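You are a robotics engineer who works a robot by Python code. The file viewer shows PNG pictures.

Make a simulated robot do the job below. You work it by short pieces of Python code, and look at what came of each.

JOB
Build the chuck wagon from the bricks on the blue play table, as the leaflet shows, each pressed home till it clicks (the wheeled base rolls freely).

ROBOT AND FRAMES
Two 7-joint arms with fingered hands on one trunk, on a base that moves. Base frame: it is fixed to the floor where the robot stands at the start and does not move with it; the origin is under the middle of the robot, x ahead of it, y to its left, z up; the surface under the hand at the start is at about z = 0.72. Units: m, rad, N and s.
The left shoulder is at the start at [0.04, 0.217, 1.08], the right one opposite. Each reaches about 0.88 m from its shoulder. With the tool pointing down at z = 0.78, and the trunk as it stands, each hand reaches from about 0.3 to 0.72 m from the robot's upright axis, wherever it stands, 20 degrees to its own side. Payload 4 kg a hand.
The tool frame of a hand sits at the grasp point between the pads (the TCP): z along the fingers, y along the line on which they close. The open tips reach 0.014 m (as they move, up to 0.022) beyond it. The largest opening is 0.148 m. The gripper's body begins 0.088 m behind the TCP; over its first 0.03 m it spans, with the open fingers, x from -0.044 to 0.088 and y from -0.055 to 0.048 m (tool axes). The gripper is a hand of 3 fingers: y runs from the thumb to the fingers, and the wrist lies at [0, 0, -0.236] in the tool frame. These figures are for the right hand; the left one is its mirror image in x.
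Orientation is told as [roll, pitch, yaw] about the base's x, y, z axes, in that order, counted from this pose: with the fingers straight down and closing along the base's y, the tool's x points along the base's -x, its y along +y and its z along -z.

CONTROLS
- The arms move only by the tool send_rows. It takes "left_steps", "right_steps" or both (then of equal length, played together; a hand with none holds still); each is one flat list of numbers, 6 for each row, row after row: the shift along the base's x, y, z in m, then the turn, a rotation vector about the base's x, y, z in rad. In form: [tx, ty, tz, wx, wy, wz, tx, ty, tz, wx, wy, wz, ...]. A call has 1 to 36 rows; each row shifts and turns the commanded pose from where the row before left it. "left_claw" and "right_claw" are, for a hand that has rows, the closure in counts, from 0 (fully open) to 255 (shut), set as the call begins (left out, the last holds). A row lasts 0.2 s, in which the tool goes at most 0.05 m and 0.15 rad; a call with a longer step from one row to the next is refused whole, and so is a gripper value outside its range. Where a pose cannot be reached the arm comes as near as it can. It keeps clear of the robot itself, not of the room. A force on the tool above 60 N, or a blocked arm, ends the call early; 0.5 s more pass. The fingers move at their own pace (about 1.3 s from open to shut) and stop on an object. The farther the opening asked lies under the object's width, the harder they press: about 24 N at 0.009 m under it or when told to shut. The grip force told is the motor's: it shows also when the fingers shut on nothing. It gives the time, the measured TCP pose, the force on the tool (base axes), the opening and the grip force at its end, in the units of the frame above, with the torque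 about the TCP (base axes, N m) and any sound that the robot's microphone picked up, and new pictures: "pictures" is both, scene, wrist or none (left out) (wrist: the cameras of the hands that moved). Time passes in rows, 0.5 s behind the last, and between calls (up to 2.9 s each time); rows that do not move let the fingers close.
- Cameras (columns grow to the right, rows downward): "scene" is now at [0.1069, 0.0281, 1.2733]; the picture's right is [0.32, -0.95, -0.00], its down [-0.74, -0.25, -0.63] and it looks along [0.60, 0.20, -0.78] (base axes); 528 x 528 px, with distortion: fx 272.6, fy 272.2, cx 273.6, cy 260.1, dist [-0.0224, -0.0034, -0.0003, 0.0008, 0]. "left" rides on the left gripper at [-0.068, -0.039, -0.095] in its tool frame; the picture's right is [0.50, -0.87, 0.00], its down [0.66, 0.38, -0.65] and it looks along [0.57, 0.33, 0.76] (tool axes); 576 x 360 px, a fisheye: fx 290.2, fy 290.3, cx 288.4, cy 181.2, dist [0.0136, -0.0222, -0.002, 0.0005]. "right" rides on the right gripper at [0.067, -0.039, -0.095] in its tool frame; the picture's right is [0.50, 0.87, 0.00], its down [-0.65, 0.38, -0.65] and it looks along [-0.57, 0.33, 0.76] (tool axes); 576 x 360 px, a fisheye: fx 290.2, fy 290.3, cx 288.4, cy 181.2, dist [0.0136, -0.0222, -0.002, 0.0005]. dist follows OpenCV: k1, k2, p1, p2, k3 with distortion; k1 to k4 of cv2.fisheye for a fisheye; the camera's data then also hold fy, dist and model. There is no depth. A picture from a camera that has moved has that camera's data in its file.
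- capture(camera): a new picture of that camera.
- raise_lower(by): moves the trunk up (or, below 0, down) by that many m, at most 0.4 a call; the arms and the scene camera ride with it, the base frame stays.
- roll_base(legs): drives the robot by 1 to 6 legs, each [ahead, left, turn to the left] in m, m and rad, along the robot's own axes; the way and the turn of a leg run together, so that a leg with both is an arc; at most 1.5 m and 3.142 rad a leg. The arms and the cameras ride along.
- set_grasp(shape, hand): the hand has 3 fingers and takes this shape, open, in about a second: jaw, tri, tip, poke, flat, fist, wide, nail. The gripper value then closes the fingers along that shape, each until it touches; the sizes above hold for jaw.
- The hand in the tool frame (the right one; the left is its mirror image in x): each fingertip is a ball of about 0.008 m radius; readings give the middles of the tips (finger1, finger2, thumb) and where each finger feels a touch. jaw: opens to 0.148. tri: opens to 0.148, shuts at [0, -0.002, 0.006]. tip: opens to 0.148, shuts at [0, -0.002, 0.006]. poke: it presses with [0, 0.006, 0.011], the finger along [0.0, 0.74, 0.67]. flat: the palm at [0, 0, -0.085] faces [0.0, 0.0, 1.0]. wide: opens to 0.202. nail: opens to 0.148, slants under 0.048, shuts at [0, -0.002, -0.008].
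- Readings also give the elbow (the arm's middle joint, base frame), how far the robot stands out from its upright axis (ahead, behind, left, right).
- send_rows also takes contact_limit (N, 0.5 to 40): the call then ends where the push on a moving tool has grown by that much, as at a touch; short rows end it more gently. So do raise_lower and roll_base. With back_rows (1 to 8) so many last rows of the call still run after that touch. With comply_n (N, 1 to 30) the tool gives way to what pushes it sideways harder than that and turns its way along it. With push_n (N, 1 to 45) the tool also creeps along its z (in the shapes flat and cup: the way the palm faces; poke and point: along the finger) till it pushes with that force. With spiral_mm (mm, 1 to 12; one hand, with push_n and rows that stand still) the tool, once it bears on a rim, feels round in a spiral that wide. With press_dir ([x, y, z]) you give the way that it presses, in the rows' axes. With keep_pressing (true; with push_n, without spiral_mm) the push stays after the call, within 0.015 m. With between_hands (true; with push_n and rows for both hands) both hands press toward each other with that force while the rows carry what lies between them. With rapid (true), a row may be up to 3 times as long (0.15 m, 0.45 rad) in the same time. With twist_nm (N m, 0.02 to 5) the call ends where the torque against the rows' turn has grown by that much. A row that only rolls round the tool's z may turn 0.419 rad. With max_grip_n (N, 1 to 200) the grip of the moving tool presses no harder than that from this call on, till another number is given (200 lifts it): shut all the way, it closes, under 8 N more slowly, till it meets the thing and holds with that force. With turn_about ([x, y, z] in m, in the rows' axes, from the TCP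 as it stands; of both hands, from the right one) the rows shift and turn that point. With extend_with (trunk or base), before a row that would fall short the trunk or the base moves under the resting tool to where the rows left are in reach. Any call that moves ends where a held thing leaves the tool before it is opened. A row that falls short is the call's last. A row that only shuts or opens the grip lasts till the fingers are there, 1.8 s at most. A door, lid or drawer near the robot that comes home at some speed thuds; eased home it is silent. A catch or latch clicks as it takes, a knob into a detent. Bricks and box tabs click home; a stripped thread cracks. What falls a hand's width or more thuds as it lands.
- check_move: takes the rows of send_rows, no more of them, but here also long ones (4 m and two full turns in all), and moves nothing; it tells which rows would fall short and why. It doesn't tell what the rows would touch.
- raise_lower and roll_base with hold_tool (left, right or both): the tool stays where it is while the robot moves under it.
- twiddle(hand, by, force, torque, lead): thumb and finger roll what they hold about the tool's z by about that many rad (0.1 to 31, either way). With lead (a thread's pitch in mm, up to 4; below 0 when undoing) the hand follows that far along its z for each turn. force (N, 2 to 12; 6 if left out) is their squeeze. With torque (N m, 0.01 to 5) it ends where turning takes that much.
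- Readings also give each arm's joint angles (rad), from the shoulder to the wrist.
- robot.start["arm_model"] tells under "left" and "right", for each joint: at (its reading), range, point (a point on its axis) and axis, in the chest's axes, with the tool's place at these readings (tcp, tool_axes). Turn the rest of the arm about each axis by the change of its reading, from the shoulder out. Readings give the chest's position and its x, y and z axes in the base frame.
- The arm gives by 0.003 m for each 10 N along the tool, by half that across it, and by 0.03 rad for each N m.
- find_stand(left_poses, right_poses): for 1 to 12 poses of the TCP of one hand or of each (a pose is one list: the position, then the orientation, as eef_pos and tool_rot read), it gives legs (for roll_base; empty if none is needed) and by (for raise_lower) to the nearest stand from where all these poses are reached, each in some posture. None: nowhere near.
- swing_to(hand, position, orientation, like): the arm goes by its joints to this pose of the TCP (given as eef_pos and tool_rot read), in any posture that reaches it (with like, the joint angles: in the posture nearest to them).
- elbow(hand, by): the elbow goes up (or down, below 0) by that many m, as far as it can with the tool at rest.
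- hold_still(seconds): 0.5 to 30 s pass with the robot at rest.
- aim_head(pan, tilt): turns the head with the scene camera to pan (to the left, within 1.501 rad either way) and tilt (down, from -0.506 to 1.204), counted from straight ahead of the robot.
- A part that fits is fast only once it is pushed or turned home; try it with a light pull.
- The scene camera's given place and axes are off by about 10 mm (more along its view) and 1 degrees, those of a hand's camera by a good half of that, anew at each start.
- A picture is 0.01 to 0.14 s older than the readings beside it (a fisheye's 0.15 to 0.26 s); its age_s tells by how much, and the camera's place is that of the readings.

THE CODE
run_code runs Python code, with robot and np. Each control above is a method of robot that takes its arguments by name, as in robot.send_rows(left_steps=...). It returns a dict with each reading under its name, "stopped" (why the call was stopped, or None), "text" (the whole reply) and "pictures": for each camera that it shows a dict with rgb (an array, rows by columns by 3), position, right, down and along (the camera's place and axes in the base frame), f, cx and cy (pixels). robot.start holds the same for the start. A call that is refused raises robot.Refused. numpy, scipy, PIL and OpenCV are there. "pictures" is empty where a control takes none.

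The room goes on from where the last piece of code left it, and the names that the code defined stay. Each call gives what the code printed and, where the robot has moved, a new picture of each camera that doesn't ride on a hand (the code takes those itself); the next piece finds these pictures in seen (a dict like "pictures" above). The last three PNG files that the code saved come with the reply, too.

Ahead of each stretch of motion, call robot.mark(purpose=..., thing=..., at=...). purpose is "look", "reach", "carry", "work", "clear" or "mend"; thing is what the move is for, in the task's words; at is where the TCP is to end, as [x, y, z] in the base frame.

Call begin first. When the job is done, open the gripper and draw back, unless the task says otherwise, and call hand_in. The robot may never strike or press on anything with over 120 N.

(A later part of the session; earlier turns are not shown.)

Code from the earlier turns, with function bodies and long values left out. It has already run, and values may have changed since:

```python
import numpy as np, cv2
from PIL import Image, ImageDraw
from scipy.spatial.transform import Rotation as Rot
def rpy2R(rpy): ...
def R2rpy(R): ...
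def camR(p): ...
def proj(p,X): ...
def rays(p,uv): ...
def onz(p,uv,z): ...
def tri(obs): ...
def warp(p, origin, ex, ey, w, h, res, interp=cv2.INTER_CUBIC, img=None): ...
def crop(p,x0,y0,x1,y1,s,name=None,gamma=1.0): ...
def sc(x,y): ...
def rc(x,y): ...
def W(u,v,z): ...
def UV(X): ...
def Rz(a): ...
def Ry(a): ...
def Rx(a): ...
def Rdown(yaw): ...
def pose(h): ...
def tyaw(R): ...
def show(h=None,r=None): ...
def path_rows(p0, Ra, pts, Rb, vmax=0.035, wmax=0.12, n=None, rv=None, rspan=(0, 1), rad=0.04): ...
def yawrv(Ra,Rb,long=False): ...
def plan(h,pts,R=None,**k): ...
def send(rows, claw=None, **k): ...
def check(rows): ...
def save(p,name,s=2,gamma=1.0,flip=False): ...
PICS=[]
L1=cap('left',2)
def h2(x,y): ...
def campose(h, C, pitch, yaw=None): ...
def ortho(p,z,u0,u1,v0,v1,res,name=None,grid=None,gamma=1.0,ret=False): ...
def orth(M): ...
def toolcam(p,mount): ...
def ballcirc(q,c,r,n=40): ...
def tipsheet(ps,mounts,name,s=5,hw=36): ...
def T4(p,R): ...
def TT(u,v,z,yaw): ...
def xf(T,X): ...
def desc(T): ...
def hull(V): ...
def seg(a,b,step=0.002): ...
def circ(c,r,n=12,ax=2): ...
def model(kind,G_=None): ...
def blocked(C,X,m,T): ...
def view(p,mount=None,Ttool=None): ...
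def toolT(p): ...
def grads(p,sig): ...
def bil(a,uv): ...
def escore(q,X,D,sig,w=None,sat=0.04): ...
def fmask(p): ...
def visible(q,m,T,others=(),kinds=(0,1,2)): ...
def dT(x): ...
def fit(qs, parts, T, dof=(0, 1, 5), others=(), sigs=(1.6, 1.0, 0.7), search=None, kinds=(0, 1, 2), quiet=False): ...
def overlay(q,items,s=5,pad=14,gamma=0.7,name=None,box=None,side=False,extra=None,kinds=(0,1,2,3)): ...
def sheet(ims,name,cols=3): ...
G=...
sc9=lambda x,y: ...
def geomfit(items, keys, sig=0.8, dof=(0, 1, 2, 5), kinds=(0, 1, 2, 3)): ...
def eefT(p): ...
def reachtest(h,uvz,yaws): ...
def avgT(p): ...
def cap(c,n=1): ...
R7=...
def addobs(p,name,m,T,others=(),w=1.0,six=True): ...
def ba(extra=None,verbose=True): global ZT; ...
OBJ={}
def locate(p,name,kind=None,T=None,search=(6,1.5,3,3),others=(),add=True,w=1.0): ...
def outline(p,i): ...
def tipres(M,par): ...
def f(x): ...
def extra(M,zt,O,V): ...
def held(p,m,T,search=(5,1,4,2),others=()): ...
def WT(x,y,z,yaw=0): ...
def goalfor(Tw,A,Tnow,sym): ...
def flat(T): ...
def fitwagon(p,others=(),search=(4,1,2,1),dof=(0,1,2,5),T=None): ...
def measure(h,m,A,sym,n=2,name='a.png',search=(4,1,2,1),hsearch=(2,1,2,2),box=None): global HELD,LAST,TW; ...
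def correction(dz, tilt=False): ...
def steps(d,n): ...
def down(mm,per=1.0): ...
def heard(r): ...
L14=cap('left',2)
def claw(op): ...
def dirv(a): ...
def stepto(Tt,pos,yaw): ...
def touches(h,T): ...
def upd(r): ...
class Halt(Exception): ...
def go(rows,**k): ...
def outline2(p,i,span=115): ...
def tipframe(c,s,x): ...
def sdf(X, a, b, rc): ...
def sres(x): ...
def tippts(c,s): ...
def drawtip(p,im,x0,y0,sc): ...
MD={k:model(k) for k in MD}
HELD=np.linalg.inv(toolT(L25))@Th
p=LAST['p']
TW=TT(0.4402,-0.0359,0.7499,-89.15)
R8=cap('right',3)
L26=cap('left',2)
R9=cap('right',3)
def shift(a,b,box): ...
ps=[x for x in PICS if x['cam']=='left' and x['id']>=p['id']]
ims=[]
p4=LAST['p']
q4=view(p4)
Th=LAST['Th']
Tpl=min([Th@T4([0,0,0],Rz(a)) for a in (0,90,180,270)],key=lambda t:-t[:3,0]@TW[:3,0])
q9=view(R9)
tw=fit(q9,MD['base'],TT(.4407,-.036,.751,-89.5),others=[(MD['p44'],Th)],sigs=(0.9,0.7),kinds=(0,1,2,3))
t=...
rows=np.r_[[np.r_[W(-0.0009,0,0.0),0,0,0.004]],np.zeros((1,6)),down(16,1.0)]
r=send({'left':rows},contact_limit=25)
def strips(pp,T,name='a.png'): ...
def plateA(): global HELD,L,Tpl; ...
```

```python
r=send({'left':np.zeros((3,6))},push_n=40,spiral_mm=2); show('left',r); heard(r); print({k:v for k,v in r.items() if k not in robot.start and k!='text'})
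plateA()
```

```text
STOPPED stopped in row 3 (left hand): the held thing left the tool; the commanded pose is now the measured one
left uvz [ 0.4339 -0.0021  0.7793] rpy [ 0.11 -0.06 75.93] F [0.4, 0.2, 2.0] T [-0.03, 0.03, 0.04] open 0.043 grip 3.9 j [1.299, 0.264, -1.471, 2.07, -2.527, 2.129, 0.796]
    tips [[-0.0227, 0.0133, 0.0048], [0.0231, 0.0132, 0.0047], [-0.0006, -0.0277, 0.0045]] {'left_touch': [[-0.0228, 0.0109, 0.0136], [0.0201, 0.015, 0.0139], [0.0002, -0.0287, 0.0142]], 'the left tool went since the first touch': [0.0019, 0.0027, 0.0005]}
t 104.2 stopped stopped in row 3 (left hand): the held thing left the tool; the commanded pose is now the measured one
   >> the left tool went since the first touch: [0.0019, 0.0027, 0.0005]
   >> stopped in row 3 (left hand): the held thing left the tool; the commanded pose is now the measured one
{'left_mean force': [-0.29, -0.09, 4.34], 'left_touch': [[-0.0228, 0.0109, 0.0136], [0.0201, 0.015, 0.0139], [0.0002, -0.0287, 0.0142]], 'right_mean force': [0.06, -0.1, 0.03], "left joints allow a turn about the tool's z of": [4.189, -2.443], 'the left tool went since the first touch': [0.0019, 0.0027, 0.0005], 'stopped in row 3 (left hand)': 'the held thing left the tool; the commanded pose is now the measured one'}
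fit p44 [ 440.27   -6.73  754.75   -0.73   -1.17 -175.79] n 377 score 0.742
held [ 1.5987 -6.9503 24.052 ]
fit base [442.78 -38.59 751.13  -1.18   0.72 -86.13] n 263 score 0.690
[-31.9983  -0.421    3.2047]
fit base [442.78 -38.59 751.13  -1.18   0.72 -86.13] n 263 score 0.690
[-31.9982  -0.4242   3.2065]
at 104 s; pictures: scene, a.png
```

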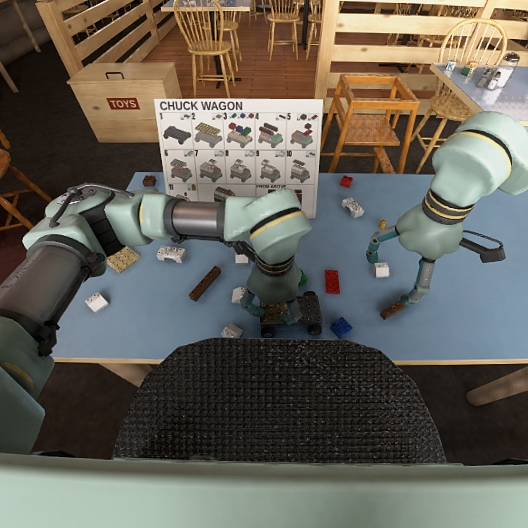

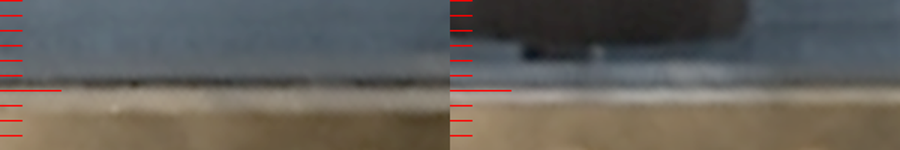

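```python
r=send({'left':down(24,1.5)},claw={'left':claw(0.040)},contact_limit=38); show('left',r); heard(r)
TW=TT(.4428,-.0386,.751,-86.1); plateA()
```

```text
STOPPED stopped in row 2 (left hand): the held thing left the tool; the commanded pose is now the measured one
left uvz [ 0.4336 -0.0021  0.7793] rpy [ 0.34  0.06 75.87] F [-1.1, -0.3, 0.5] T [-0.04, 0.05, -0.01] open 0.0421 grip 4.1 j [1.299, 0.265, -1.471, 2.07, -2.524, 2.129, 0.796]
    tips [[-0.0227, 0.0133, 0.0048], [0.0231, 0.0132, 0.0047], [-0.0006, -0.0277, 0.0045]] {'left_touch': [[-0.0233, 0.0106, 0.0142], [0.0198, 0.0148, 0.0139], None]}
t 105.0 stopped stopped in row 2 (left hand): the held thing left the tool; the commanded pose is now the measured one
   >> stopped in row 2 (left hand): the held thing left the tool; the commanded pose is now the measured one
fit p44 [ 440.61   -6.78  754.54   -0.53   -1.08 -175.65] n 368 score 0.771
held [ 1.5482 -7.6659 24.2556]
fit base [443.27 -38.64 750.96  -1.09   0.52 -86.36] n 244 score 0.759
[-31.9952  -0.6986   3.269 ]
fit base [443.27 -38.64 750.96  -1.09   0.52 -86.36] n 244 score 0.759
[-31.9957  -0.7006   3.2682]
at 105 s; pictures: scene, a.png
```

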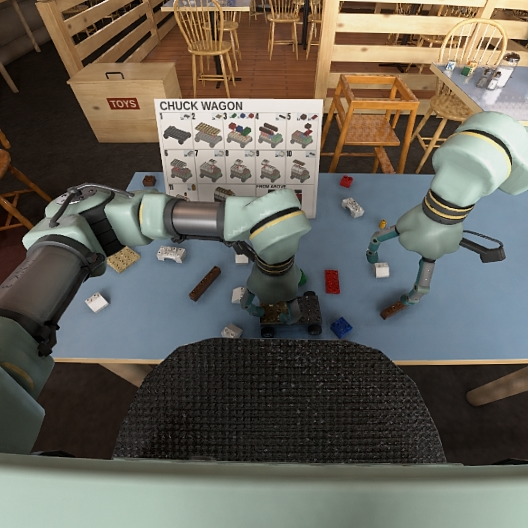

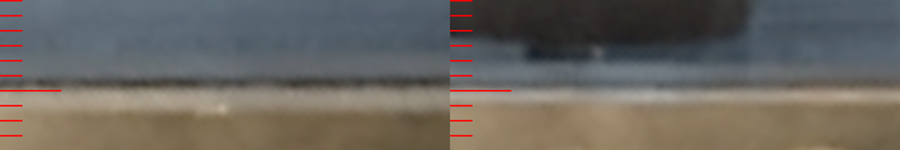

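```python
robot.mark(purpose='work',thing='first tan 4x4 plate',at=(Tpl[:3,3]+[0,0,0.02]).tolist())
Tt=toolT(L)
r=go({'left':np.array([[0,0,0.002,0,0,0],[0,0,0.006,0,0,0]])},claw={'left':claw(0.056)},max_grip_n=12)
d=Tpl[:3,3]-Tt[:3,3]; d[2]=0
r=go({'left':np.r_[steps(np.r_[d,0,0,0],2),np.zeros((1,6))]},claw={'left':255}); show('left',r)
L=cap('left',2); crop(L,140,10,440,260,3,'a.png',gamma=0.7)
Th=held(L,MD['p44'],Tpl); print(np.linalg.inv(np.linalg.inv(toolT(L))@Th)[:3,3]*1000)
```

```text
left uvz [ 0.441  -0.0062  0.7873] rpy [ 0.23 -0.06 75.87] F [-0.7, 0.7, -0.3] T [-0.01, 0.0, 0.0] open 0.025 grip 0.0 j [1.318, 0.258, -1.463, 2.047, -2.506, 2.131, 0.78]
    tips [[-0.0189, 0.011, 0.0059], [0.0187, 0.0099, 0.0065], [-0.0002, -0.019, 0.0062]] {}
t 107.9 stopped None
fit p44 [446.64  -7.79 754.52  -1.09   0.72 -89.1 ] n 363 score 0.714
[-1.6446 -5.7903 31.8585]
at 108 s; pictures: scene, a.png
```

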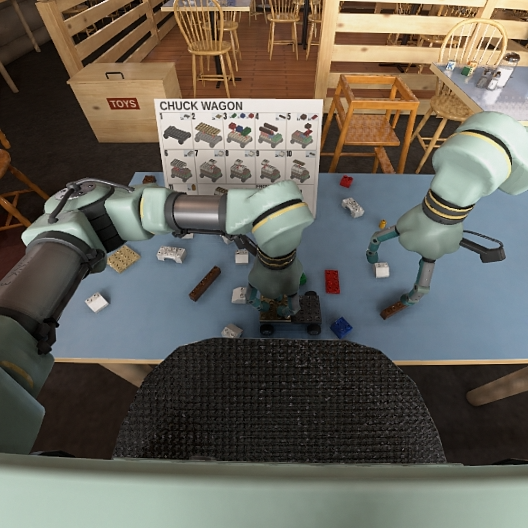

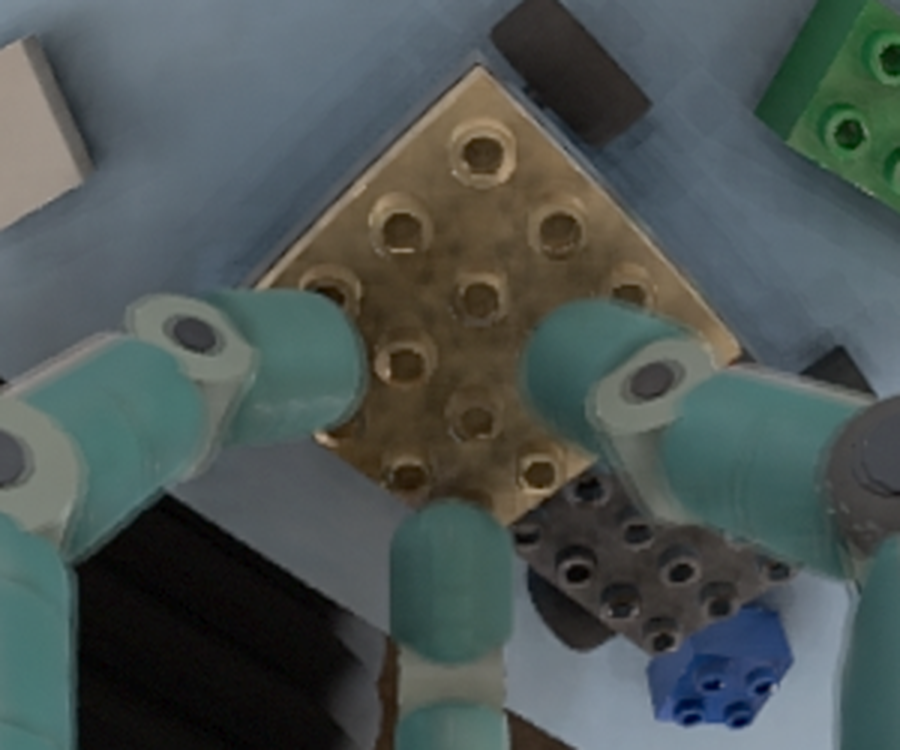

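```python
Tpl=Th; d=Tpl[:3,3]-toolT(L)[:3,3]; d[2]=-0.003
r=go({'left':np.r_[steps(np.r_[d,0,0,0],2),np.zeros((1,6))]},claw={'left':250},max_grip_n=200); show('left',r)
r=send({'left':down(27,1.5)},contact_limit=38); show('left',r); heard(r)
L=cap('left',2); crop(L,140,10,440,260,3,'a.png',gamma=0.7)
Th=held(L,MD['p44'],Tpl,search=(6,1,2,2))
for z0 in (0,4.5):
    t=fit(view(L),MD['base'],flat(Th)@dT([32,0,-z0,0,0,0]),dof=(1,2,5),others=[(MD['p44'],Th)],kinds=(1,2),sigs=(1.3,0.7)); print((np.linalg.inv(t)@Th)[:3,3]*1000)
```

```text
left uvz [ 0.4448 -0.0078  0.7855] rpy [ 0.34 -0.06 75.98] F [0.1, 0.4, 0.1] T [-0.01, 0.02, 0.03] open 0.0022 grip 0.0 j [1.316, 0.255, -1.466, 2.026, -2.506, 2.122, 0.768]
    tips [[-0.009, 0.005, 0.0063], [0.0077, 0.0048, 0.0059], [0.0001, -0.0105, 0.006]] {}
t 109.3 stopped None
STOPPED stopped in row 18 (left hand): the force on the tool changed by as much as was asked; the commanded pose now lies on the row's line, as far along as the tool got
left uvz [ 0.4494 -0.0088  0.7775] rpy [-0.57  0.57 75.87] F [-2.0, -0.9, 3.4] T [0.0, 0.0, 0.05] open 0.0057 grip 8.0 j [1.304, 0.26, -1.475, 2.018, -2.519, 2.091, 0.77]
    tips [[-0.0056, 0.0052, 0.0039], [0.0076, 0.0041, 0.0047], [-0.0002, -0.007, 0.0041]] {}
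t 113.5 stopped stopped in row 18 (left hand): the force on the tool changed by as much as was asked; the commanded pose now lies on the row's line, as far along as the tool got
   >> stopped in row 18 (left hand): the force on the tool changed by as much as was asked; the commanded pose now lies on the row's line, as far along as the tool got
fit p44 [445.51 -12.08 753.18  -2.56   0.85 -89.19] n 265 score 0.764
fit base [446.27 -44.07 751.87   0.     0.   -89.36] n 195 score 0.578
[-31.9968  -0.4078   1.313 ]
fit base [447.05 -44.04 748.08   0.     0.   -89.85] n 175 score 0.300
[-31.9666  -1.4519   5.1016]
at 114 s; pictures: scene, a.png
```

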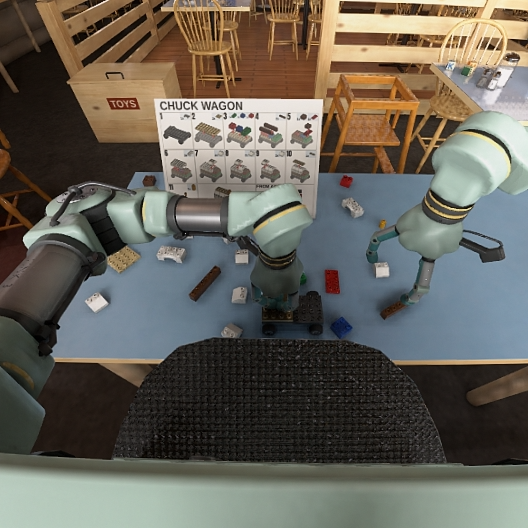

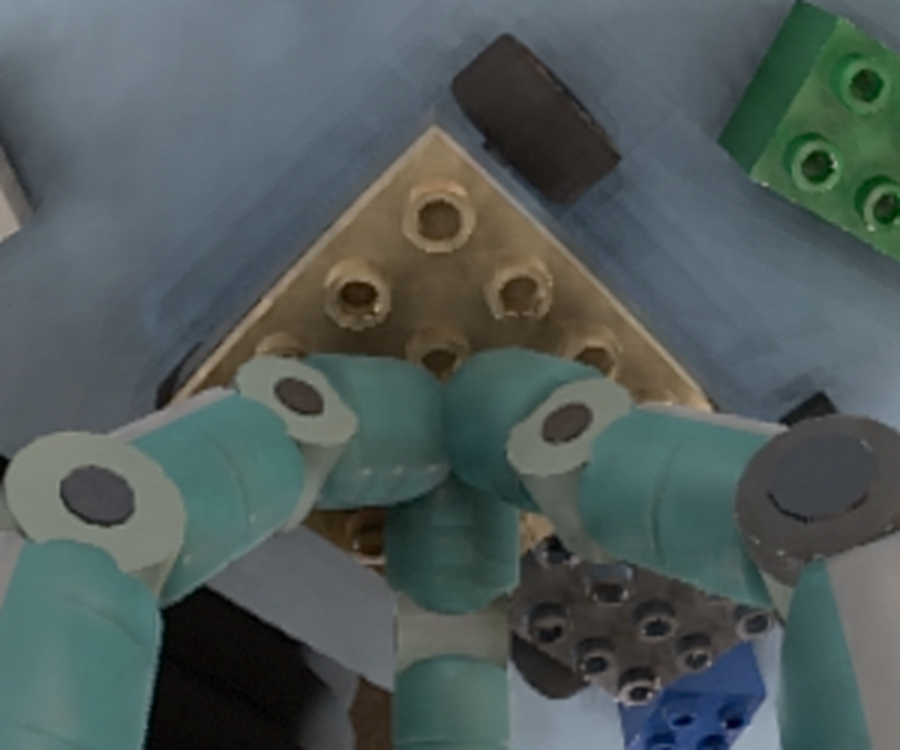

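```python
Tpl=flat(Th); d=xf(Tpl,[0,-0.017,0])-toolT(L)[:3,3]; d[2]=0
rows=np.r_[[[0,0,0.004,0,0,0]],[np.r_[d*0.5+[0,0,0.002],0.004,-0.004,0]],[np.r_[d*0.5,0.004,-0.004,0]],[[0,0,-0.003,0,0,0]]]
robot.mark(purpose='work',thing='first tan 4x4 plate',at=(toolT(L)[:3,3]+d).tolist())
r=go({'left':rows}); show('left',r)
r=send({'left':down(27,1.5)},contact_limit=38); show('left',r); heard(r)
L=cap('left',2); crop(L,140,10,440,260,3,'a.png',gamma=0.7)
Th=held(L,MD['p44'],Tpl,search=(6,1,2,2))
for z0 in (0,):
    t=fit(view(L),MD['base'],flat(Th)@dT([32,0,-z0,0,0,0]),dof=(1,2,5),others=[(MD['p44'],Th)],kinds=(1,2),sigs=(1.3,0.7)); print((np.linalg.inv(t)@Th)[:3,3]*1000)
```

```text
STOPPED stopped in row 4 (left hand): the held thing left the tool; the commanded pose is now the measured one
left uvz [ 0.445  -0.01    0.7795] rpy [-0.52  0.34 75.87] F [0.3, -0.2, 0.4] T [-0.02, -0.02, 0.01] open 0.0031 grip 0.0 j [1.311, 0.255, -1.477, 2.033, -2.515, 2.098, 0.787]
    tips [[-0.0097, 0.005, 0.0059], [0.0081, 0.0054, 0.0062], [-0.0001, -0.0092, 0.006]] {}
t 114.7 stopped stopped in row 4 (left hand): the held thing left the tool; the commanded pose is now the measured one
Traceback (most recent call last):
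  File "code62", line 5, in <module>
    r=go({'left':rows}); show('left',r)
  File "code39", line 11, in go
    if r['stopped']: show(list(rows)[0],r); raise Halt(r['stopped'])
                                            ^^^^^^^^^^^^^^^^^^^^^^^^
Halt: stopped in row 4 (left hand): the held thing left the tool; the commanded pose is now the measured one
at 115 s; pictures: scene
```

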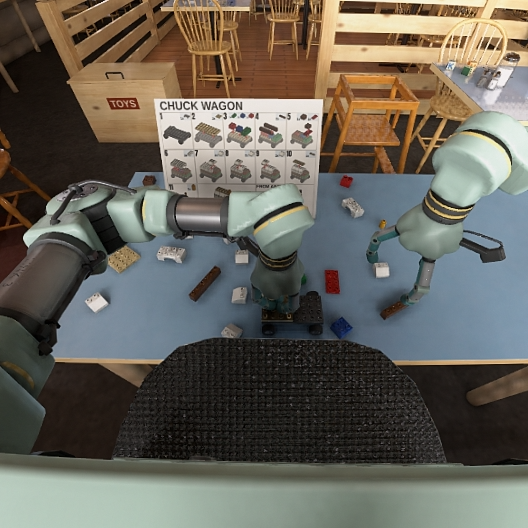

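```python
p0,Ra=pose('left'); tl=xf(Tpl,[0,-0.017,0]); tl[2]=0.781
rows=path_rows(p0,Ra,[(p0+tl)/2+[0,0,0.004],tl],Rdown(76),n=3)
r=go({'left':rows}); show('left',r)
r=send({'left':down(24,1.5)},contact_limit=38); show('left',r); heard(r)
L=cap('left',2); crop(L,140,10,440,260,3,'a.png',gamma=0.7)
Th=held(L,MD['p44'],Tpl,search=(6,1,2,2))
t=fit(view(L),MD['base'],flat(Th)@dT([32,0,0,0,0,0]),dof=(1,2,5),others=[(MD['p44'],Th)],kinds=(1,2),sigs=(1.3,0.7)); print((np.linalg.inv(t)@Th)[:3,3]*1000)
```

```text
left uvz [ 0.4302 -0.0123  0.7827] rpy [-0.06  0.   75.98] F [0.2, 0.6, 0.3] T [0.02, 0.0, 0.03] open 0.0031 grip 0.0 j [1.311, 0.239, -1.48, 2.072, -2.517, 2.122, 0.829]
    tips [[-0.0097, 0.005, 0.0059], [0.0081, 0.0054, 0.0062], [-0.0001, -0.0092, 0.006]] {}
t 115.7 stopped None
STOPPED stopped in row 16 (left hand): the force on the tool changed by as much as was asked; the commanded pose now lies on the row's line, as far along as the tool got
left uvz [ 0.4301 -0.0141  0.7804] rpy [-0.46  0.63 75.7 ] F [-1.6, -0.6, 6.3] T [-0.04, 0.0, -0.01] open 0.0001 grip 0.0 j [1.304, 0.243, -1.484, 2.072, -2.519, 2.101, 0.833]
    tips [[-0.0084, 0.005, 0.0069], [0.0072, 0.0055, 0.0077], [-0.0004, -0.0108, 0.0074]] {'left_touch': [[-0.0071, 0.0073, 0.0163], [0.0079, 0.0035, 0.0159], [0.0031, -0.0136, 0.0161]]}
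t 119.4 stopped stopped in row 16 (left hand): the force on the tool changed by as much as was asked; the commanded pose now lies on the row's line, as far along as the tool got
   >> stopped in row 16 (left hand): the force on the tool changed by as much as was asked; the commanded pose now lies on the row's line, as far along as the tool got
fit p44 [446.87 -15.05 752.7    1.38  -0.03 -88.87] n 359 score 0.734
fit base [446.43 -47.06 751.77   0.     0.   -88.93] n 226 score 0.387
[-32.0024   1.0391   0.9255]
at 119 s; pictures: scene, a.png
```

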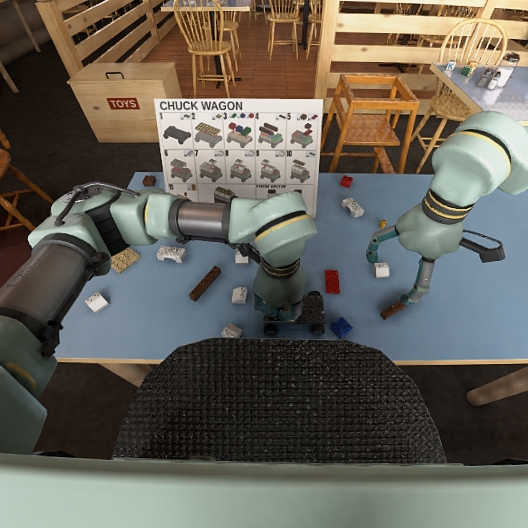

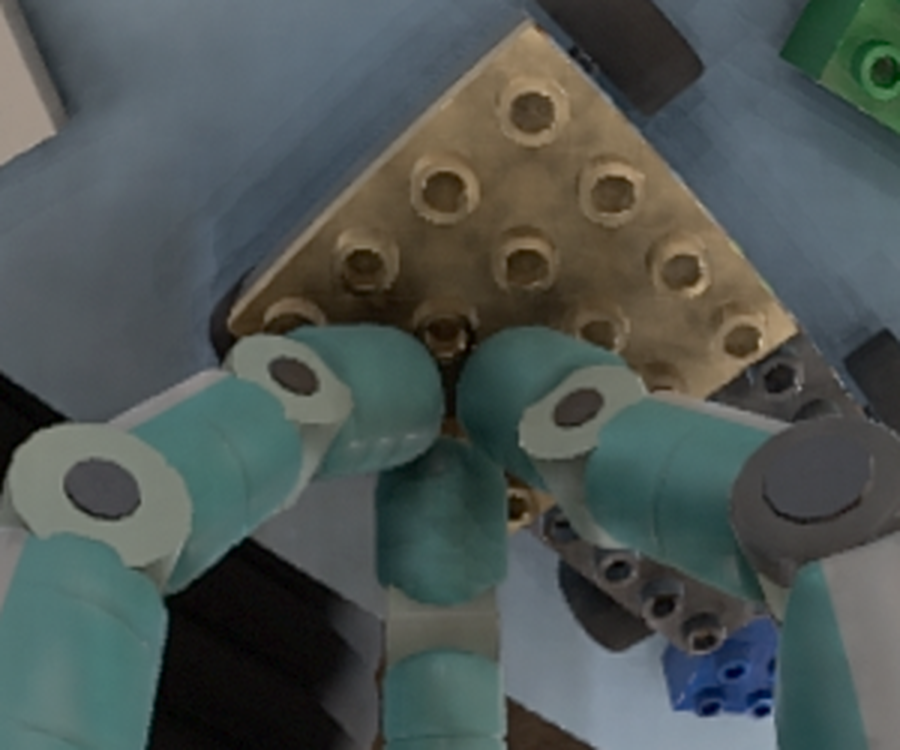

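```python
R10=cap('right',4); S4=cap('scene',4)
sheet([crop(R9,365,170,465,260,6,gamma=0.6),crop(R10,360,165,460,255,6,gamma=0.6),crop(S4,255,295,335,345,7,gamma=0.5)],'a.png')
print(r['text'][-900:])
```

```text
right_tool_rot: [0.002, -0.002, 0.682]
right_wrist_force: [0.0, 0.1, 0.0]
right_ft_torque: [-0.03, -0.02, -0.04]
right_opening: 0.093
right_gripper_force: 0.1
right_shape: jaw
right_fingertips: [[0.0468, 0.0273, 0.0052], [-0.0478, 0.0268, 0.0053], [-0.0001, -0.0534, 0.0052]]
right_joint angles: [1.679, 0.913, -1.632, 2.189, -2.108, 1.881, 1.815]
right_elbow: [0.4718, -0.3905, 1.1021]
left joints allow a turn about the tool's z of: [4.363, -2.443]
trunk travel left (down, up): [-0.247, 0.259]
robot x, y, heading: [0.0713, 0.0076, 0.256]
stands out: [0.461, 0.276, 0.336, 0.554]
chest position: [0.0741, 0.008, 1.0766]
chest axes: [[0.9675, 0.2527, -0.0042], [-0.2527, 0.9676, 0.0011], [0.0044, 0.0, 1.0]]
head pan, tilt: [0.0, 0.901]
stopped in row 16 (left hand): the force on the tool changed by as much as was asked; the commanded pose now lies on the row's line, as far along as the tool got
at 119 s; pictures: a.png
```

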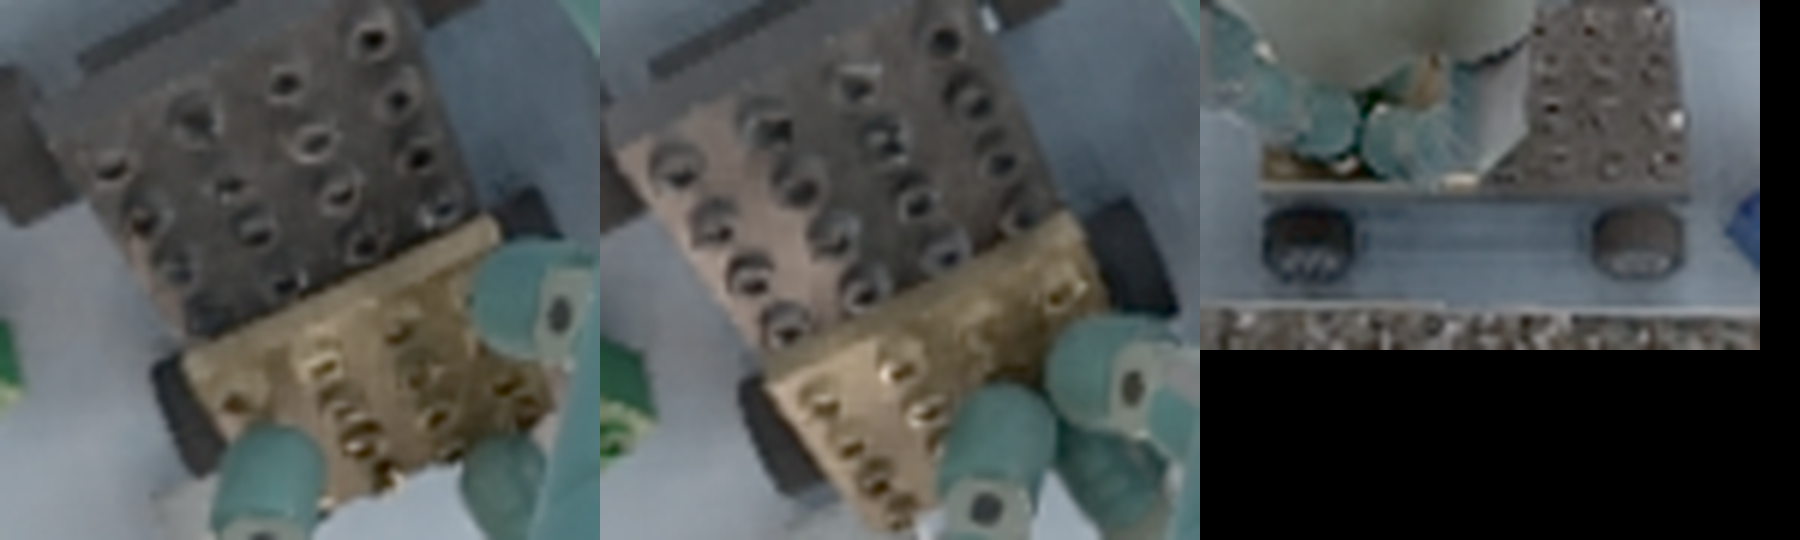

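```python
def moveto(h,pts,R=None,claw=None,**k):
    kk={a:k.pop(a) for a in list(k) if a in ('max_grip_n','contact_limit')}
    r=send({h:plan(h,pts,R,**k)},claw=None if claw is None else {h:claw},**kk)
    if r['stopped'] and 'left the tool' in r['stopped']:
        k.pop('n',None); p,_=pose(h); rest=[q for q in pts[:-1] if q[2]>p[2]+0.001]+[pts[-1]]
        r=send({h:plan(h,rest,R,**k)})
    if r['stopped']: show(h,r); raise Halt(r['stopped'])
    return r
Tpl=flat(Th); p0,Ra=pose('left'); tl=xf(Tpl,[0,0.004,0]); tl[2]=0.7815
robot.mark(purpose='work',thing='first tan 4x4 plate',at=tl.tolist())
r=moveto('left',[p0+[0,0,0.006],tl+[0,0,0.004],tl],Rdown(76),vmax=0.012,claw=245); show('left',r)
r=send({'left':np.zeros((8,6))},push_n=44); show('left',r); heard(r); print(r.get('left_mean force'))
L=cap('left',2); crop(L,140,10,440,260,2,'a.png',gamma=0.7)
Th=held(L,MD['p44'],Tpl,search=(6,1,2,2))
t=fit(view(L),MD['base'],flat(Th)@dT([32,0,0,0,0,0]),dof=(1,2,5),others=[(MD['p44'],Th)],kinds=(1,2),sigs=(1.3,0.7)); print((np.linalg.inv(t)@Th)[:3,3]*1000)
```

```text
left uvz [ 0.4507 -0.012   0.7772] rpy [ 0.29 -0.52 75.98] F [-0.3, 0.3, 0.2] T [0.02, 0.01, 0.01] open 0.0056 grip 0.2 j [1.323, 0.237, -1.492, 1.988, -2.494, 2.089, 0.775]
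    tips [[-0.0095, 0.005, 0.0064], [0.01, 0.0047, 0.0058], [-0.0005, -0.011, 0.0059]] {}
t 120.6 stopped None
left uvz [ 0.4517 -0.015   0.7715] rpy [-0.69  0.   75.93] F [-0.8, -0.8, 42.1] T [0.05, -0.08, 0.02] open 0.0094 grip 4.5 j [1.309, 0.236, -1.503, 1.976, -2.512, 2.065, 0.773]
    tips [[-0.0083, 0.0062, 0.0037], [0.005, 0.0039, 0.0042], [0.0002, -0.0087, 0.0044]] {'left_touch': [[-0.0057, 0.0034, 0.0107], [0.0028, 0.0026, 0.0084], [0.0011, -0.0071, 0.0114]], 'heard': 'click'}
t 122.8 stopped None
   >> heard: click
[-0.47, -0.45, 30.34]
fit p44 [446.26 -21.65 752.26  -0.04  -0.52 -89.01] n 225 score 0.735
fit base [446.5  -53.65 751.45   0.     0.   -88.85] n 242 score 0.701
[-31.9925   0.4034   0.8154]
at 123 s; pictures: scene, a.png
```

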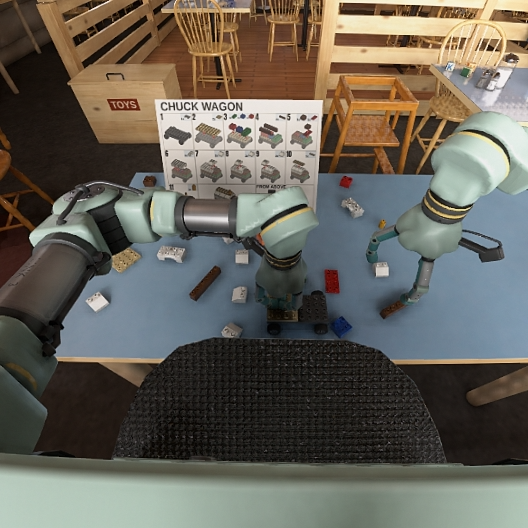

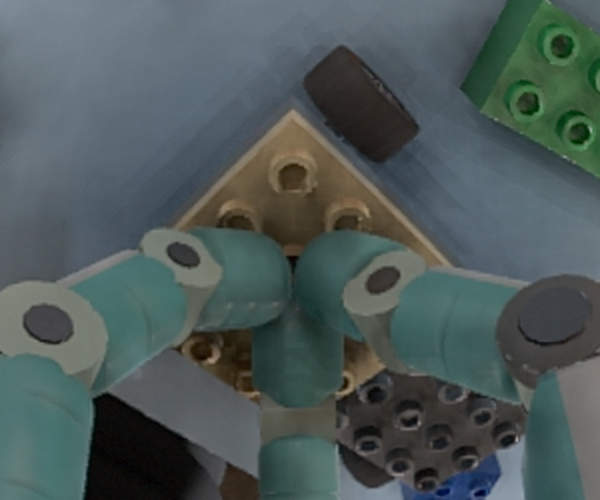

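```python
G['hp']=0.0064; G['hs']=0.004
MD={k:model(k) for k in MD}
for n in OBJ: OBJ[n]=(MD[OBJ[n][0]['kind']],OBJ[n][1])
ASM=[(MD['base'],np.eye(4)),(MD['p44'],WT(2,2,0))]
TW=TT(.4465,-.05365,.7513,-88.9)
c=onz(view(L1),[h2(227,27),h2(305,17),h2(312,103),h2(236,108)],ZT+0.006); u=UV(c); print(u, np.degrees(np.arctan2(*(u[1]-u[0])[1::-1])))
c0=u.mean(0); Tb=locate(L1,'tanB','p44',TT(c0[0],c0[1],ZT,np.degrees(np.arctan2(*(u[1]-u[0])[1::-1]))),search=(4,1,4,2),add=False)
locate(L14,'tanB',add=False,search=(8,2,4,2)); OBJ['tanB']=(MD['p44'],Tb)
r=upd(robot.hold_still(seconds=0.5)) if False else None
for y in (-30,0,30,60,90): pass
print(desc(Tb))
```

```text
[[0.6364 0.3895 0.7257]
 [0.5988 0.3367 0.7257]
 [0.5452 0.3737 0.7257]
 [0.5835 0.4271 0.7257]] -125.42877758681082
5 tanB [ 591.92  385.25  716.39    0.      0.   -124.64] 
30 tanB [ 594.15  385.65  719.28    0.      0.   -123.65] 
[ 591.92  385.25  716.39    0.      0.   -124.64]
at 123 s; pictures: none, as the robot has not moved
```

```python
robot.mark(purpose='clear',thing='the wagon',at=W(0.451,0.008,0.80).tolist())
rows=np.array([np.r_[W(0,v*1e-3,z*1e-3),0,0,0] for v,z in [(3,0),(7,0),(7,0),(4,1),(1,6),(0,12),(0,10)]])
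r=send({'left':rows}); show('left',r)
p0,_=pose('left')
cd=190.8; tl=W(0.593,0.3855,0.765)+0.003*dirv(cd)
robot.mark(purpose='reach',thing='second tan 4x4 plate',at=[tl[0],tl[1],0.742])
pts=([np.r_[p0[:2],0.805]] if p0[2]<0.795 else [])+[np.r_[tl[:2],0.81]+W(-0.02,-0.05,0),tl]
if p0[2]<0.79: r=moveto('left',[np.r_[p0[:2],0.795]],vmax=0.015); pts=pts[1:]
r=moveto('left',pts,Rdown(cd-150),claw=claw(0.064),vmax=0.045,rad=0.05); show('left',r)
L=cap('left',2); Tp=locate(L,'tanB'); print('tcp in plate',np.linalg.inv(np.linalg.inv(toolT(L))@Tp)[:3,3]*1000)
overlay(view(L),[(MD['p44'],Tp)],s=3,name='a.png',pad=30)
```

```text
STOPPED stopped in row 7 (left hand): the held thing left the tool; the commanded pose is now the measured one
left uvz [0.4503 0.011  0.7822] rpy [ 0.34 -0.4  76.04] F [0.0, -0.3, -1.0] T [0.02, -0.02, -0.01] open 0.0051 grip 0.0 j [1.335, 0.302, -1.492, 2.04, -2.475, 2.079, 0.77]
    tips [[-0.0091, 0.005, 0.0062], [0.0085, 0.0057, 0.0059], [-0.0008, -0.0107, 0.0059]] {}
t 125.1 stopped stopped in row 7 (left hand): the held thing left the tool; the commanded pose is now the measured one
left uvz [0.59   0.3862 0.7636] rpy [ 0.06  0.06 40.98] F [-1.2, -0.3, -0.2] T [0.02, -0.03, 0.02] open 0.0629 grip 0.0 j [1.466, 0.991, -1.648, 1.508, -2.131, 1.679, -0.841]
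    tips [[-0.0338, 0.0187, 0.0065], [0.0345, 0.0208, 0.0058], [0.0002, -0.0398, 0.0058]] {}
t 129.2 stopped None
61 tanB [ 592.4   381.65  719.03    0.      0.   -124.61] (np.float64(0.99), 497)
tcp in plate [-1.3696 -3.933  44.5821]
at 129 s; pictures: scene, a.png
```

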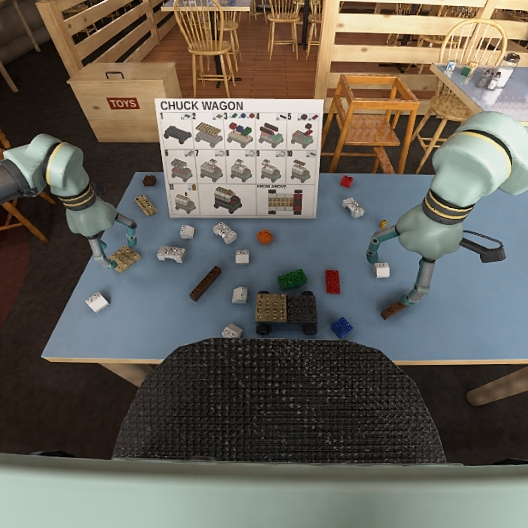

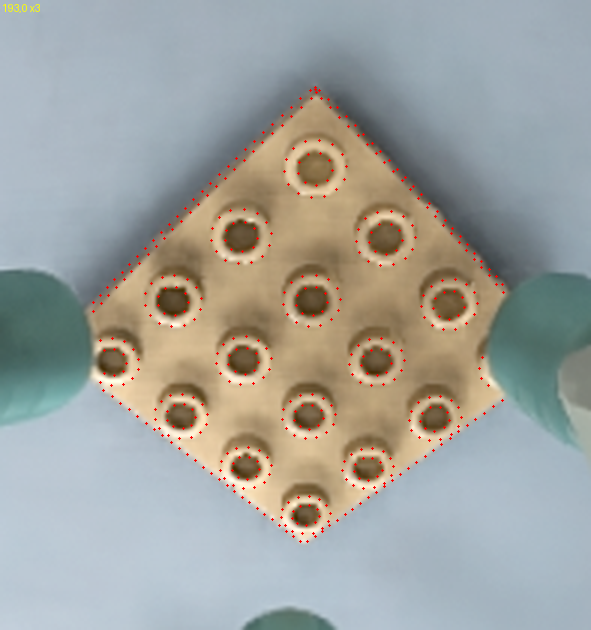

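```python
def tcp_in(p,T): return np.linalg.inv(np.linalg.inv(toolT(p))@T)[:3,3]*1000
def approach(h,name,off,yaw,n=3,tol=(0.9,0.7),others=()):
    # bring the TCP to off (mm, in the part's axes), with one look and at most one small correction
    global L,Tp
    m=OBJ[name][0]; off=np.array(off,float)
    r=go({h:steps(stepto(toolT(L),xf(Tp,off*1e-3),yaw),n)})
    for k in range(2):
        L=cap(h,2); t=fit(view(L),m,Tp,search=(3,1,0,1),sigs=(1.2,0.8),quiet=True,others=others); Tp=fit(view(L),m,t,dof=(0,1,2,5),sigs=(0.9,0.7),others=others)
        e=tcp_in(L,Tp)-off; print('  err',e.round(2))
        if k==1 or (np.linalg.norm(e[:2])<tol[0] and abs(e[2])<tol[1]): break
        r=go({h:np.r_[[np.r_[-Tp[:3,:3]@e*1e-3,0,0,0]]]})
    show(h,r)
approach('left','tanB',[2.1,-2.1,22.6],desc(Tp)[5]-45+360-150,tol=(1.3,0.8))
```

```text
fit p44 [ 592.71  382.31  717.61    0.      0.   -124.59] n 493 score 0.990
  err [1.09 0.89 1.43]
fit p44 [ 592.79  383.77  718.57    0.      0.   -124.72] n 495 score 0.981
  err [ 0.9   0.67 -0.8 ]
left uvz [0.5894 0.383  0.7407] rpy [ 0.11  0.06 40.46] F [-0.6, -0.7, 2.4] T [-0.03, 0.07, 0.04] open 0.063 grip 0.0 j [1.415, 0.976, -1.642, 1.492, -2.133, 1.628, -0.826]
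    tips [[-0.0338, 0.0187, 0.0065], [0.0346, 0.0201, 0.0059], [0.0002, -0.0398, 0.0058]] {'left_touch': [None, [0.0327, 0.0203, 0.0142], None]}
t 131.0 stopped None
at 131 s; pictures: scene
```

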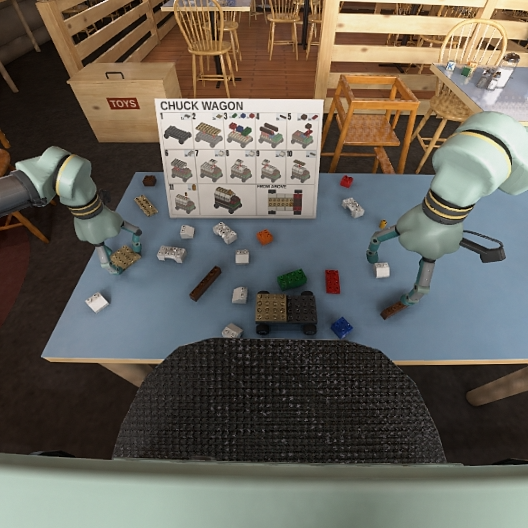

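```python
r=go({'left':np.array([[0,0,0.0005,0,0,0]])}); 
r=go({'left':np.zeros((1,6))},claw={'left':claw(0.042)},max_grip_n=4); show('left',r)
robot.mark(purpose='carry',thing='second tan 4x4 plate',at=W(0.446,-0.06,0.778).tolist())
r=go({'left':np.array([[0,0,z*1e-3,0,0,0] for z in (0.5,0.5,0.5,0.5,1,2,4)])}); show('left',r)
L=cap('left',2); Th=held(L,MD['p44'],toolT(L)@np.linalg.inv(toolT(PICS[-2]))@Tp@dT([0,0,-2,0,0,0]),search=(5,1,2,2)); HELD=np.linalg.inv(toolT(L))@Th; print(HELD[:3,3]*1000); touches('left',HELD)
R11=cap('right',2); S5=cap('scene',2)
TW=fitwagon(R11,T=TT(.4465,-.030,.7513,-88.9),search=(8,1,1,1),dof=(0,1,5))
```

```text
left uvz [0.5888 0.3818 0.7429] rpy [ 0.11 -0.06 40.46] F [-1.3, 0.9, 4.2] T [-0.03, 0.05, 0.02] open 0.0507 grip 3.6 j [1.419, 0.977, -1.644, 1.496, -2.133, 1.634, -0.824]
    tips [[-0.0293, 0.0173, 0.006], [0.03, 0.0166, 0.0061], [-0.0001, -0.0309, 0.0048]] {'left_touch': [[-0.0296, 0.0141, 0.0133], [0.0277, 0.0158, 0.0136], [-0.0005, -0.0312, 0.0123]]}
t 132.4 stopped None
left uvz [0.5885 0.3818 0.749 ] rpy [ 0.11 -0.11 40.4 ] F [-1.2, 0.6, -0.8] T [0.05, 0.0, 0.0] open 0.0496 grip 3.5 j [1.433, 0.981, -1.644, 1.504, -2.135, 1.648, -0.827]
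    tips [[-0.0292, 0.0151, 0.0058], [0.0295, 0.0154, 0.0059], [0.0002, -0.0306, 0.0062]] {'left_touch': [[-0.0298, 0.0118, 0.0139], [0.0275, 0.0159, 0.0151], [-0.0038, -0.0328, 0.0139]]}
t 134.3 stopped None
fit p44 [ 594.18  381.65  724.32   -0.75    0.62 -125.51] n 420 score 0.953
[-4.5104 -3.2606 24.1921]
   tip [-28.6 -12.   18. ] touch [-28.3  -8.6   9.9]
   tip [ 28.3 -26.6  18.3] touch [ 26.3 -26.5   9. ]
   tip [11.  25.2 18.4] touch [ 7.8 28.4 10.7]
fit base [446.32 -33.54 751.3    0.     0.   -89.23] n 1011 score 0.668
at 134 s; pictures: scene
```

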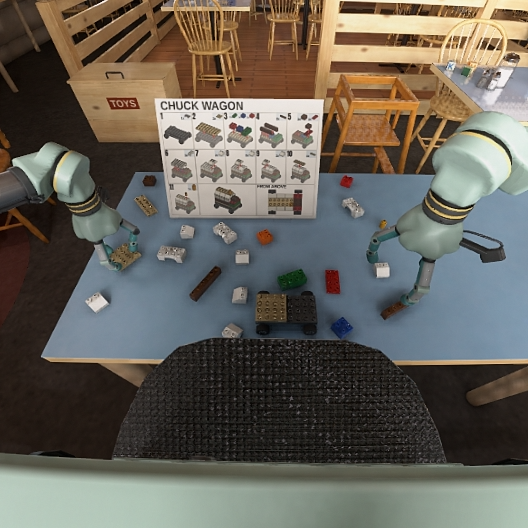

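```python
def carry(h,A,yawtool,hover,zc,label,lift=None,off=(0,0),vmax=0.04,dy=None):
    # takes the held part over its seat; yawtool picks among its equal turns; zc: height of its bottom on the way
    Tt=toolT(L); Hf=np.linalg.inv(Tt)@flat(Th)
    c=[T4([0,0,hover],np.eye(3))@TW@dT([off[0],off[1],0,0,0,0])@A@T4([0,0,0],Rz(a))@np.linalg.inv(Hf) for a in np.arange(0,360,SYM)]
    Tn=min(c,key=lambda t:abs((tyaw(t[:3,:3])-yawtool+180)%360-180)); p0=Tt[:3,3]; dz=p0[2]-Th[2,3]; z=zc+dz
    dirn=Tn[:3,3]-p0; dirn[2]=0; dirn/=np.linalg.norm(dirn)
    pts=[np.r_[p0[:2],z]]+([np.r_[Tn[:2,3],z]] if z>Tn[2,3]+0.004 else [])+[Tn[:3,3]]
    y0=tyaw(Tt[:3,:3]); turn=(tyaw(Tn[:3,:3])-y0+180)%360-180
    if dy is not None: turn+=360*round((dy-turn)/360)
    rv=np.r_[Rot.from_matrix(Tn[:3,:3]@(Rz(turn)@Tt[:3,:3]).T).as_rotvec()[:2],np.radians(turn)]
    rows={h:path_rows(p0,Tt[:3,:3],pts,Tn[:3,:3],vmax=vmax,wmax=0.14,rad=0.03,rv=rv,rspan=(0.06,0.95))}
    print('tool yaw',y0,'->',y0+turn,len(rows[h]),'rows')
    if not check(rows): raise Halt('reach')
    robot.mark(purpose='carry',thing=label,at=(Tn[:3,3]-[0,0,hover]).tolist())
    r=go(rows); show(h,r); return r
SYM=90; A=WT(6,2,0)
carry('left',A,-14,0.014,0.777,'second tan 4x4 plate')
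measure('left',MD['p44'],A,90)
```

```text
tool yaw 40.41114055396389 -> -13.31156649797677 15 rows
{'left': 'every row is in reach'}
left uvz [ 0.4426 -0.0606  0.791 ] rpy [ -0.11   0.29 -13.57] F [0.4, 0.0, 0.2] T [0.01, -0.04, -0.01] open 0.0496 grip 3.6 j [1.475, 0.11, -1.648, 1.904, -2.267, 1.836, -0.588]
    tips [[-0.0292, 0.0151, 0.0058], [0.0295, 0.0154, 0.0059], [-0.0001, -0.031, 0.0056]] {'left_touch': [[-0.0315, 0.0114, 0.0149], [0.0291, 0.016, 0.0155], [-0.0026, -0.0338, 0.0139]]}
t 138.5 stopped None
fit p44 [ 446.66  -65.86  765.08   -0.47    0.07 -179.46] n 415 score 0.763
fit base [445.47 -28.13 751.02   0.     0.   -89.09] n 438 score 0.840
off from seat (wagon axes) mm [ 5.74  0.59 14.05] deg [ 0.07  0.47 -0.37] held [-4.67 -3.68 24.36]
at 139 s; pictures: scene, a.png
```

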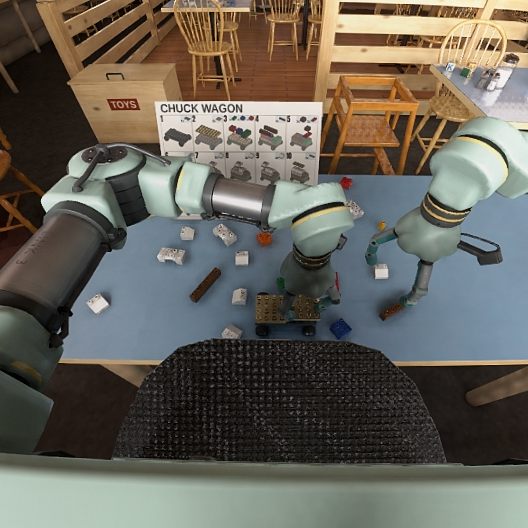

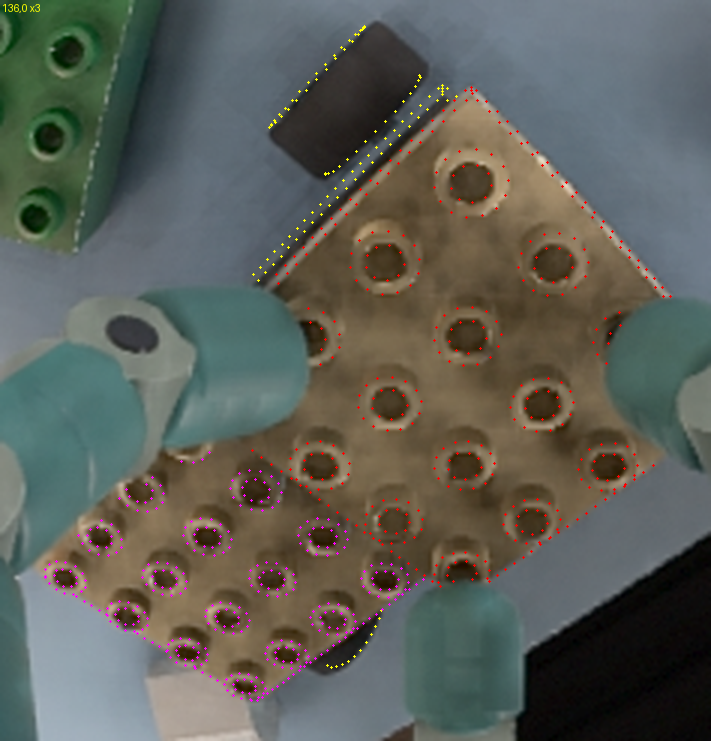

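```python
def nudge(h,dz,bias=(0,0),n=2,gain=1.0,**k):
    c=correction(dz); c[:3]+=TW[:3,:3]@np.array([bias[0],bias[1],0])*1e-3; c[:2]*=gain
    rows=steps(c,n)
    if n>1: rows[:,:2]=c[:2]*np.diff(np.r_[0,np.minimum(1,np.arange(1,n+1)/(n-0.7))])[:,None]
    return go({h:rows},**k)
robot.mark(purpose='carry',thing='second tan 4x4 plate',at=(LAST['Tt'][:3,3]+correction(0.003)[:3]).tolist())
r=nudge('left',0.0085,bias=(0.4,0),n=2)
measure('left',MD['p44'],A,90,search=(2,1,0.5,0.5),name=None);
```

```text
fit p44 [ 447.07  -60.63  759.96   -0.59    1.06 -179.27] n 415 score 0.756
fit base [445.03 -28.2  749.88   0.     0.   -89.74] n 470 score 0.779
off from seat (wagon axes) mm [ 0.44  1.89 10.08] deg [1.06 0.6  0.47] held [-4.97 -4.02 23.84]
at 140 s; pictures: scene
```

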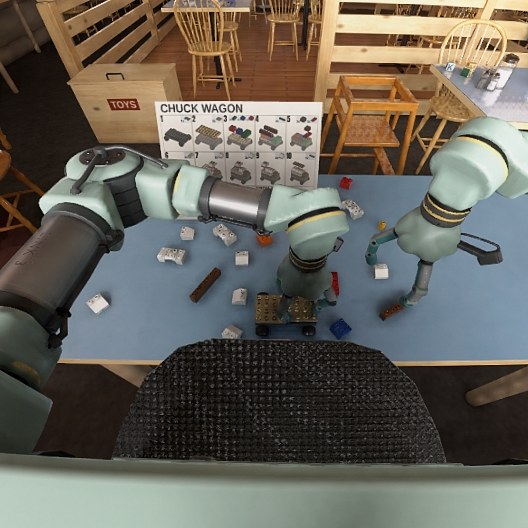

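```python
def alignedpose(T,sym=90): return min([T@T4([0,0,0],Rz(a)) for a in np.arange(0,360,sym)],key=lambda t:-t[:3,0]@TW[:3,0])
def strips2(pp,T,a,b,sides,name='a.png'):
    # bands along the part's bottom edges; long tick: its edge; ticks 1 mm
    qq=view(pp); row=[]; c=xf(np.linalg.inv(T),qq['position'])
    for s in sides:
        n={'+x':[1,0,0],'-x':[-1,0,0],'+y':[0,1,0],'-y':[0,-1,0]}[s]; n=np.array(n,float); t=np.cross([0,0,1.],n); hw=a if s[1]=='x' else b; hl=b if s[1]=='x' else a
        o=n*(hw+0.006)+t*hl
        im=warp(qq,xf(T,o),-T[:3,:3]@t*(2*hl/0.045),-T[:3,:3]@n,450,100,0.0001); im=np.ascontiguousarray((255*(im/255.)**0.6).astype(np.uint8))
        for k in range(0,100,10): cv2.line(im,(0,k),(14 if k!=60 else 40,k),(255,0,0),1)
        row.append(im); print(s,'strip per mm of height',round((c@n-hw)/c[2],3))
    Image.fromarray(np.hstack(row)).resize((450*len(sides),150)).save(name)
Tpl=alignedpose(LAST['Th']); strips2(LAST['p'],Tpl,0.0318,0.0318,['+x','+y'])
for kinds in [(1,2),(0,1,2,3)]:
    q=view(LAST['p']); th=fit(q,MD['p44'],LAST['Th'],dof=range(6),kinds=kinds,sigs=(0.9,0.7)); t=fit(q,ASM,TW,dof=(0,1,2,5),others=[(MD['p44'],th)],kinds=kinds,sigs=(0.9,0.7)); print((np.linalg.inv(t@A)@th)[:3,3]*1000)
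```

```text
+x strip per mm of height 0.112
+y strip per mm of height 0.177
fit p44 [ 446.97  -60.42  759.76   -0.48    0.6  -179.03] n 290 score 0.707
fit base [445.4  -28.4  750.08   0.     0.   -89.38] n 337 score 0.808
[0.0342 1.2149 9.6783]
fit p44 [ 447.09  -60.64  759.99   -0.58    1.1  -179.28] n 415 score 0.756
fit base [445.31 -28.42 750.12   0.     0.   -89.48] n 542 score 0.796
[0.2316 1.4897 9.872 ]
at 140 s; pictures: a.png
```

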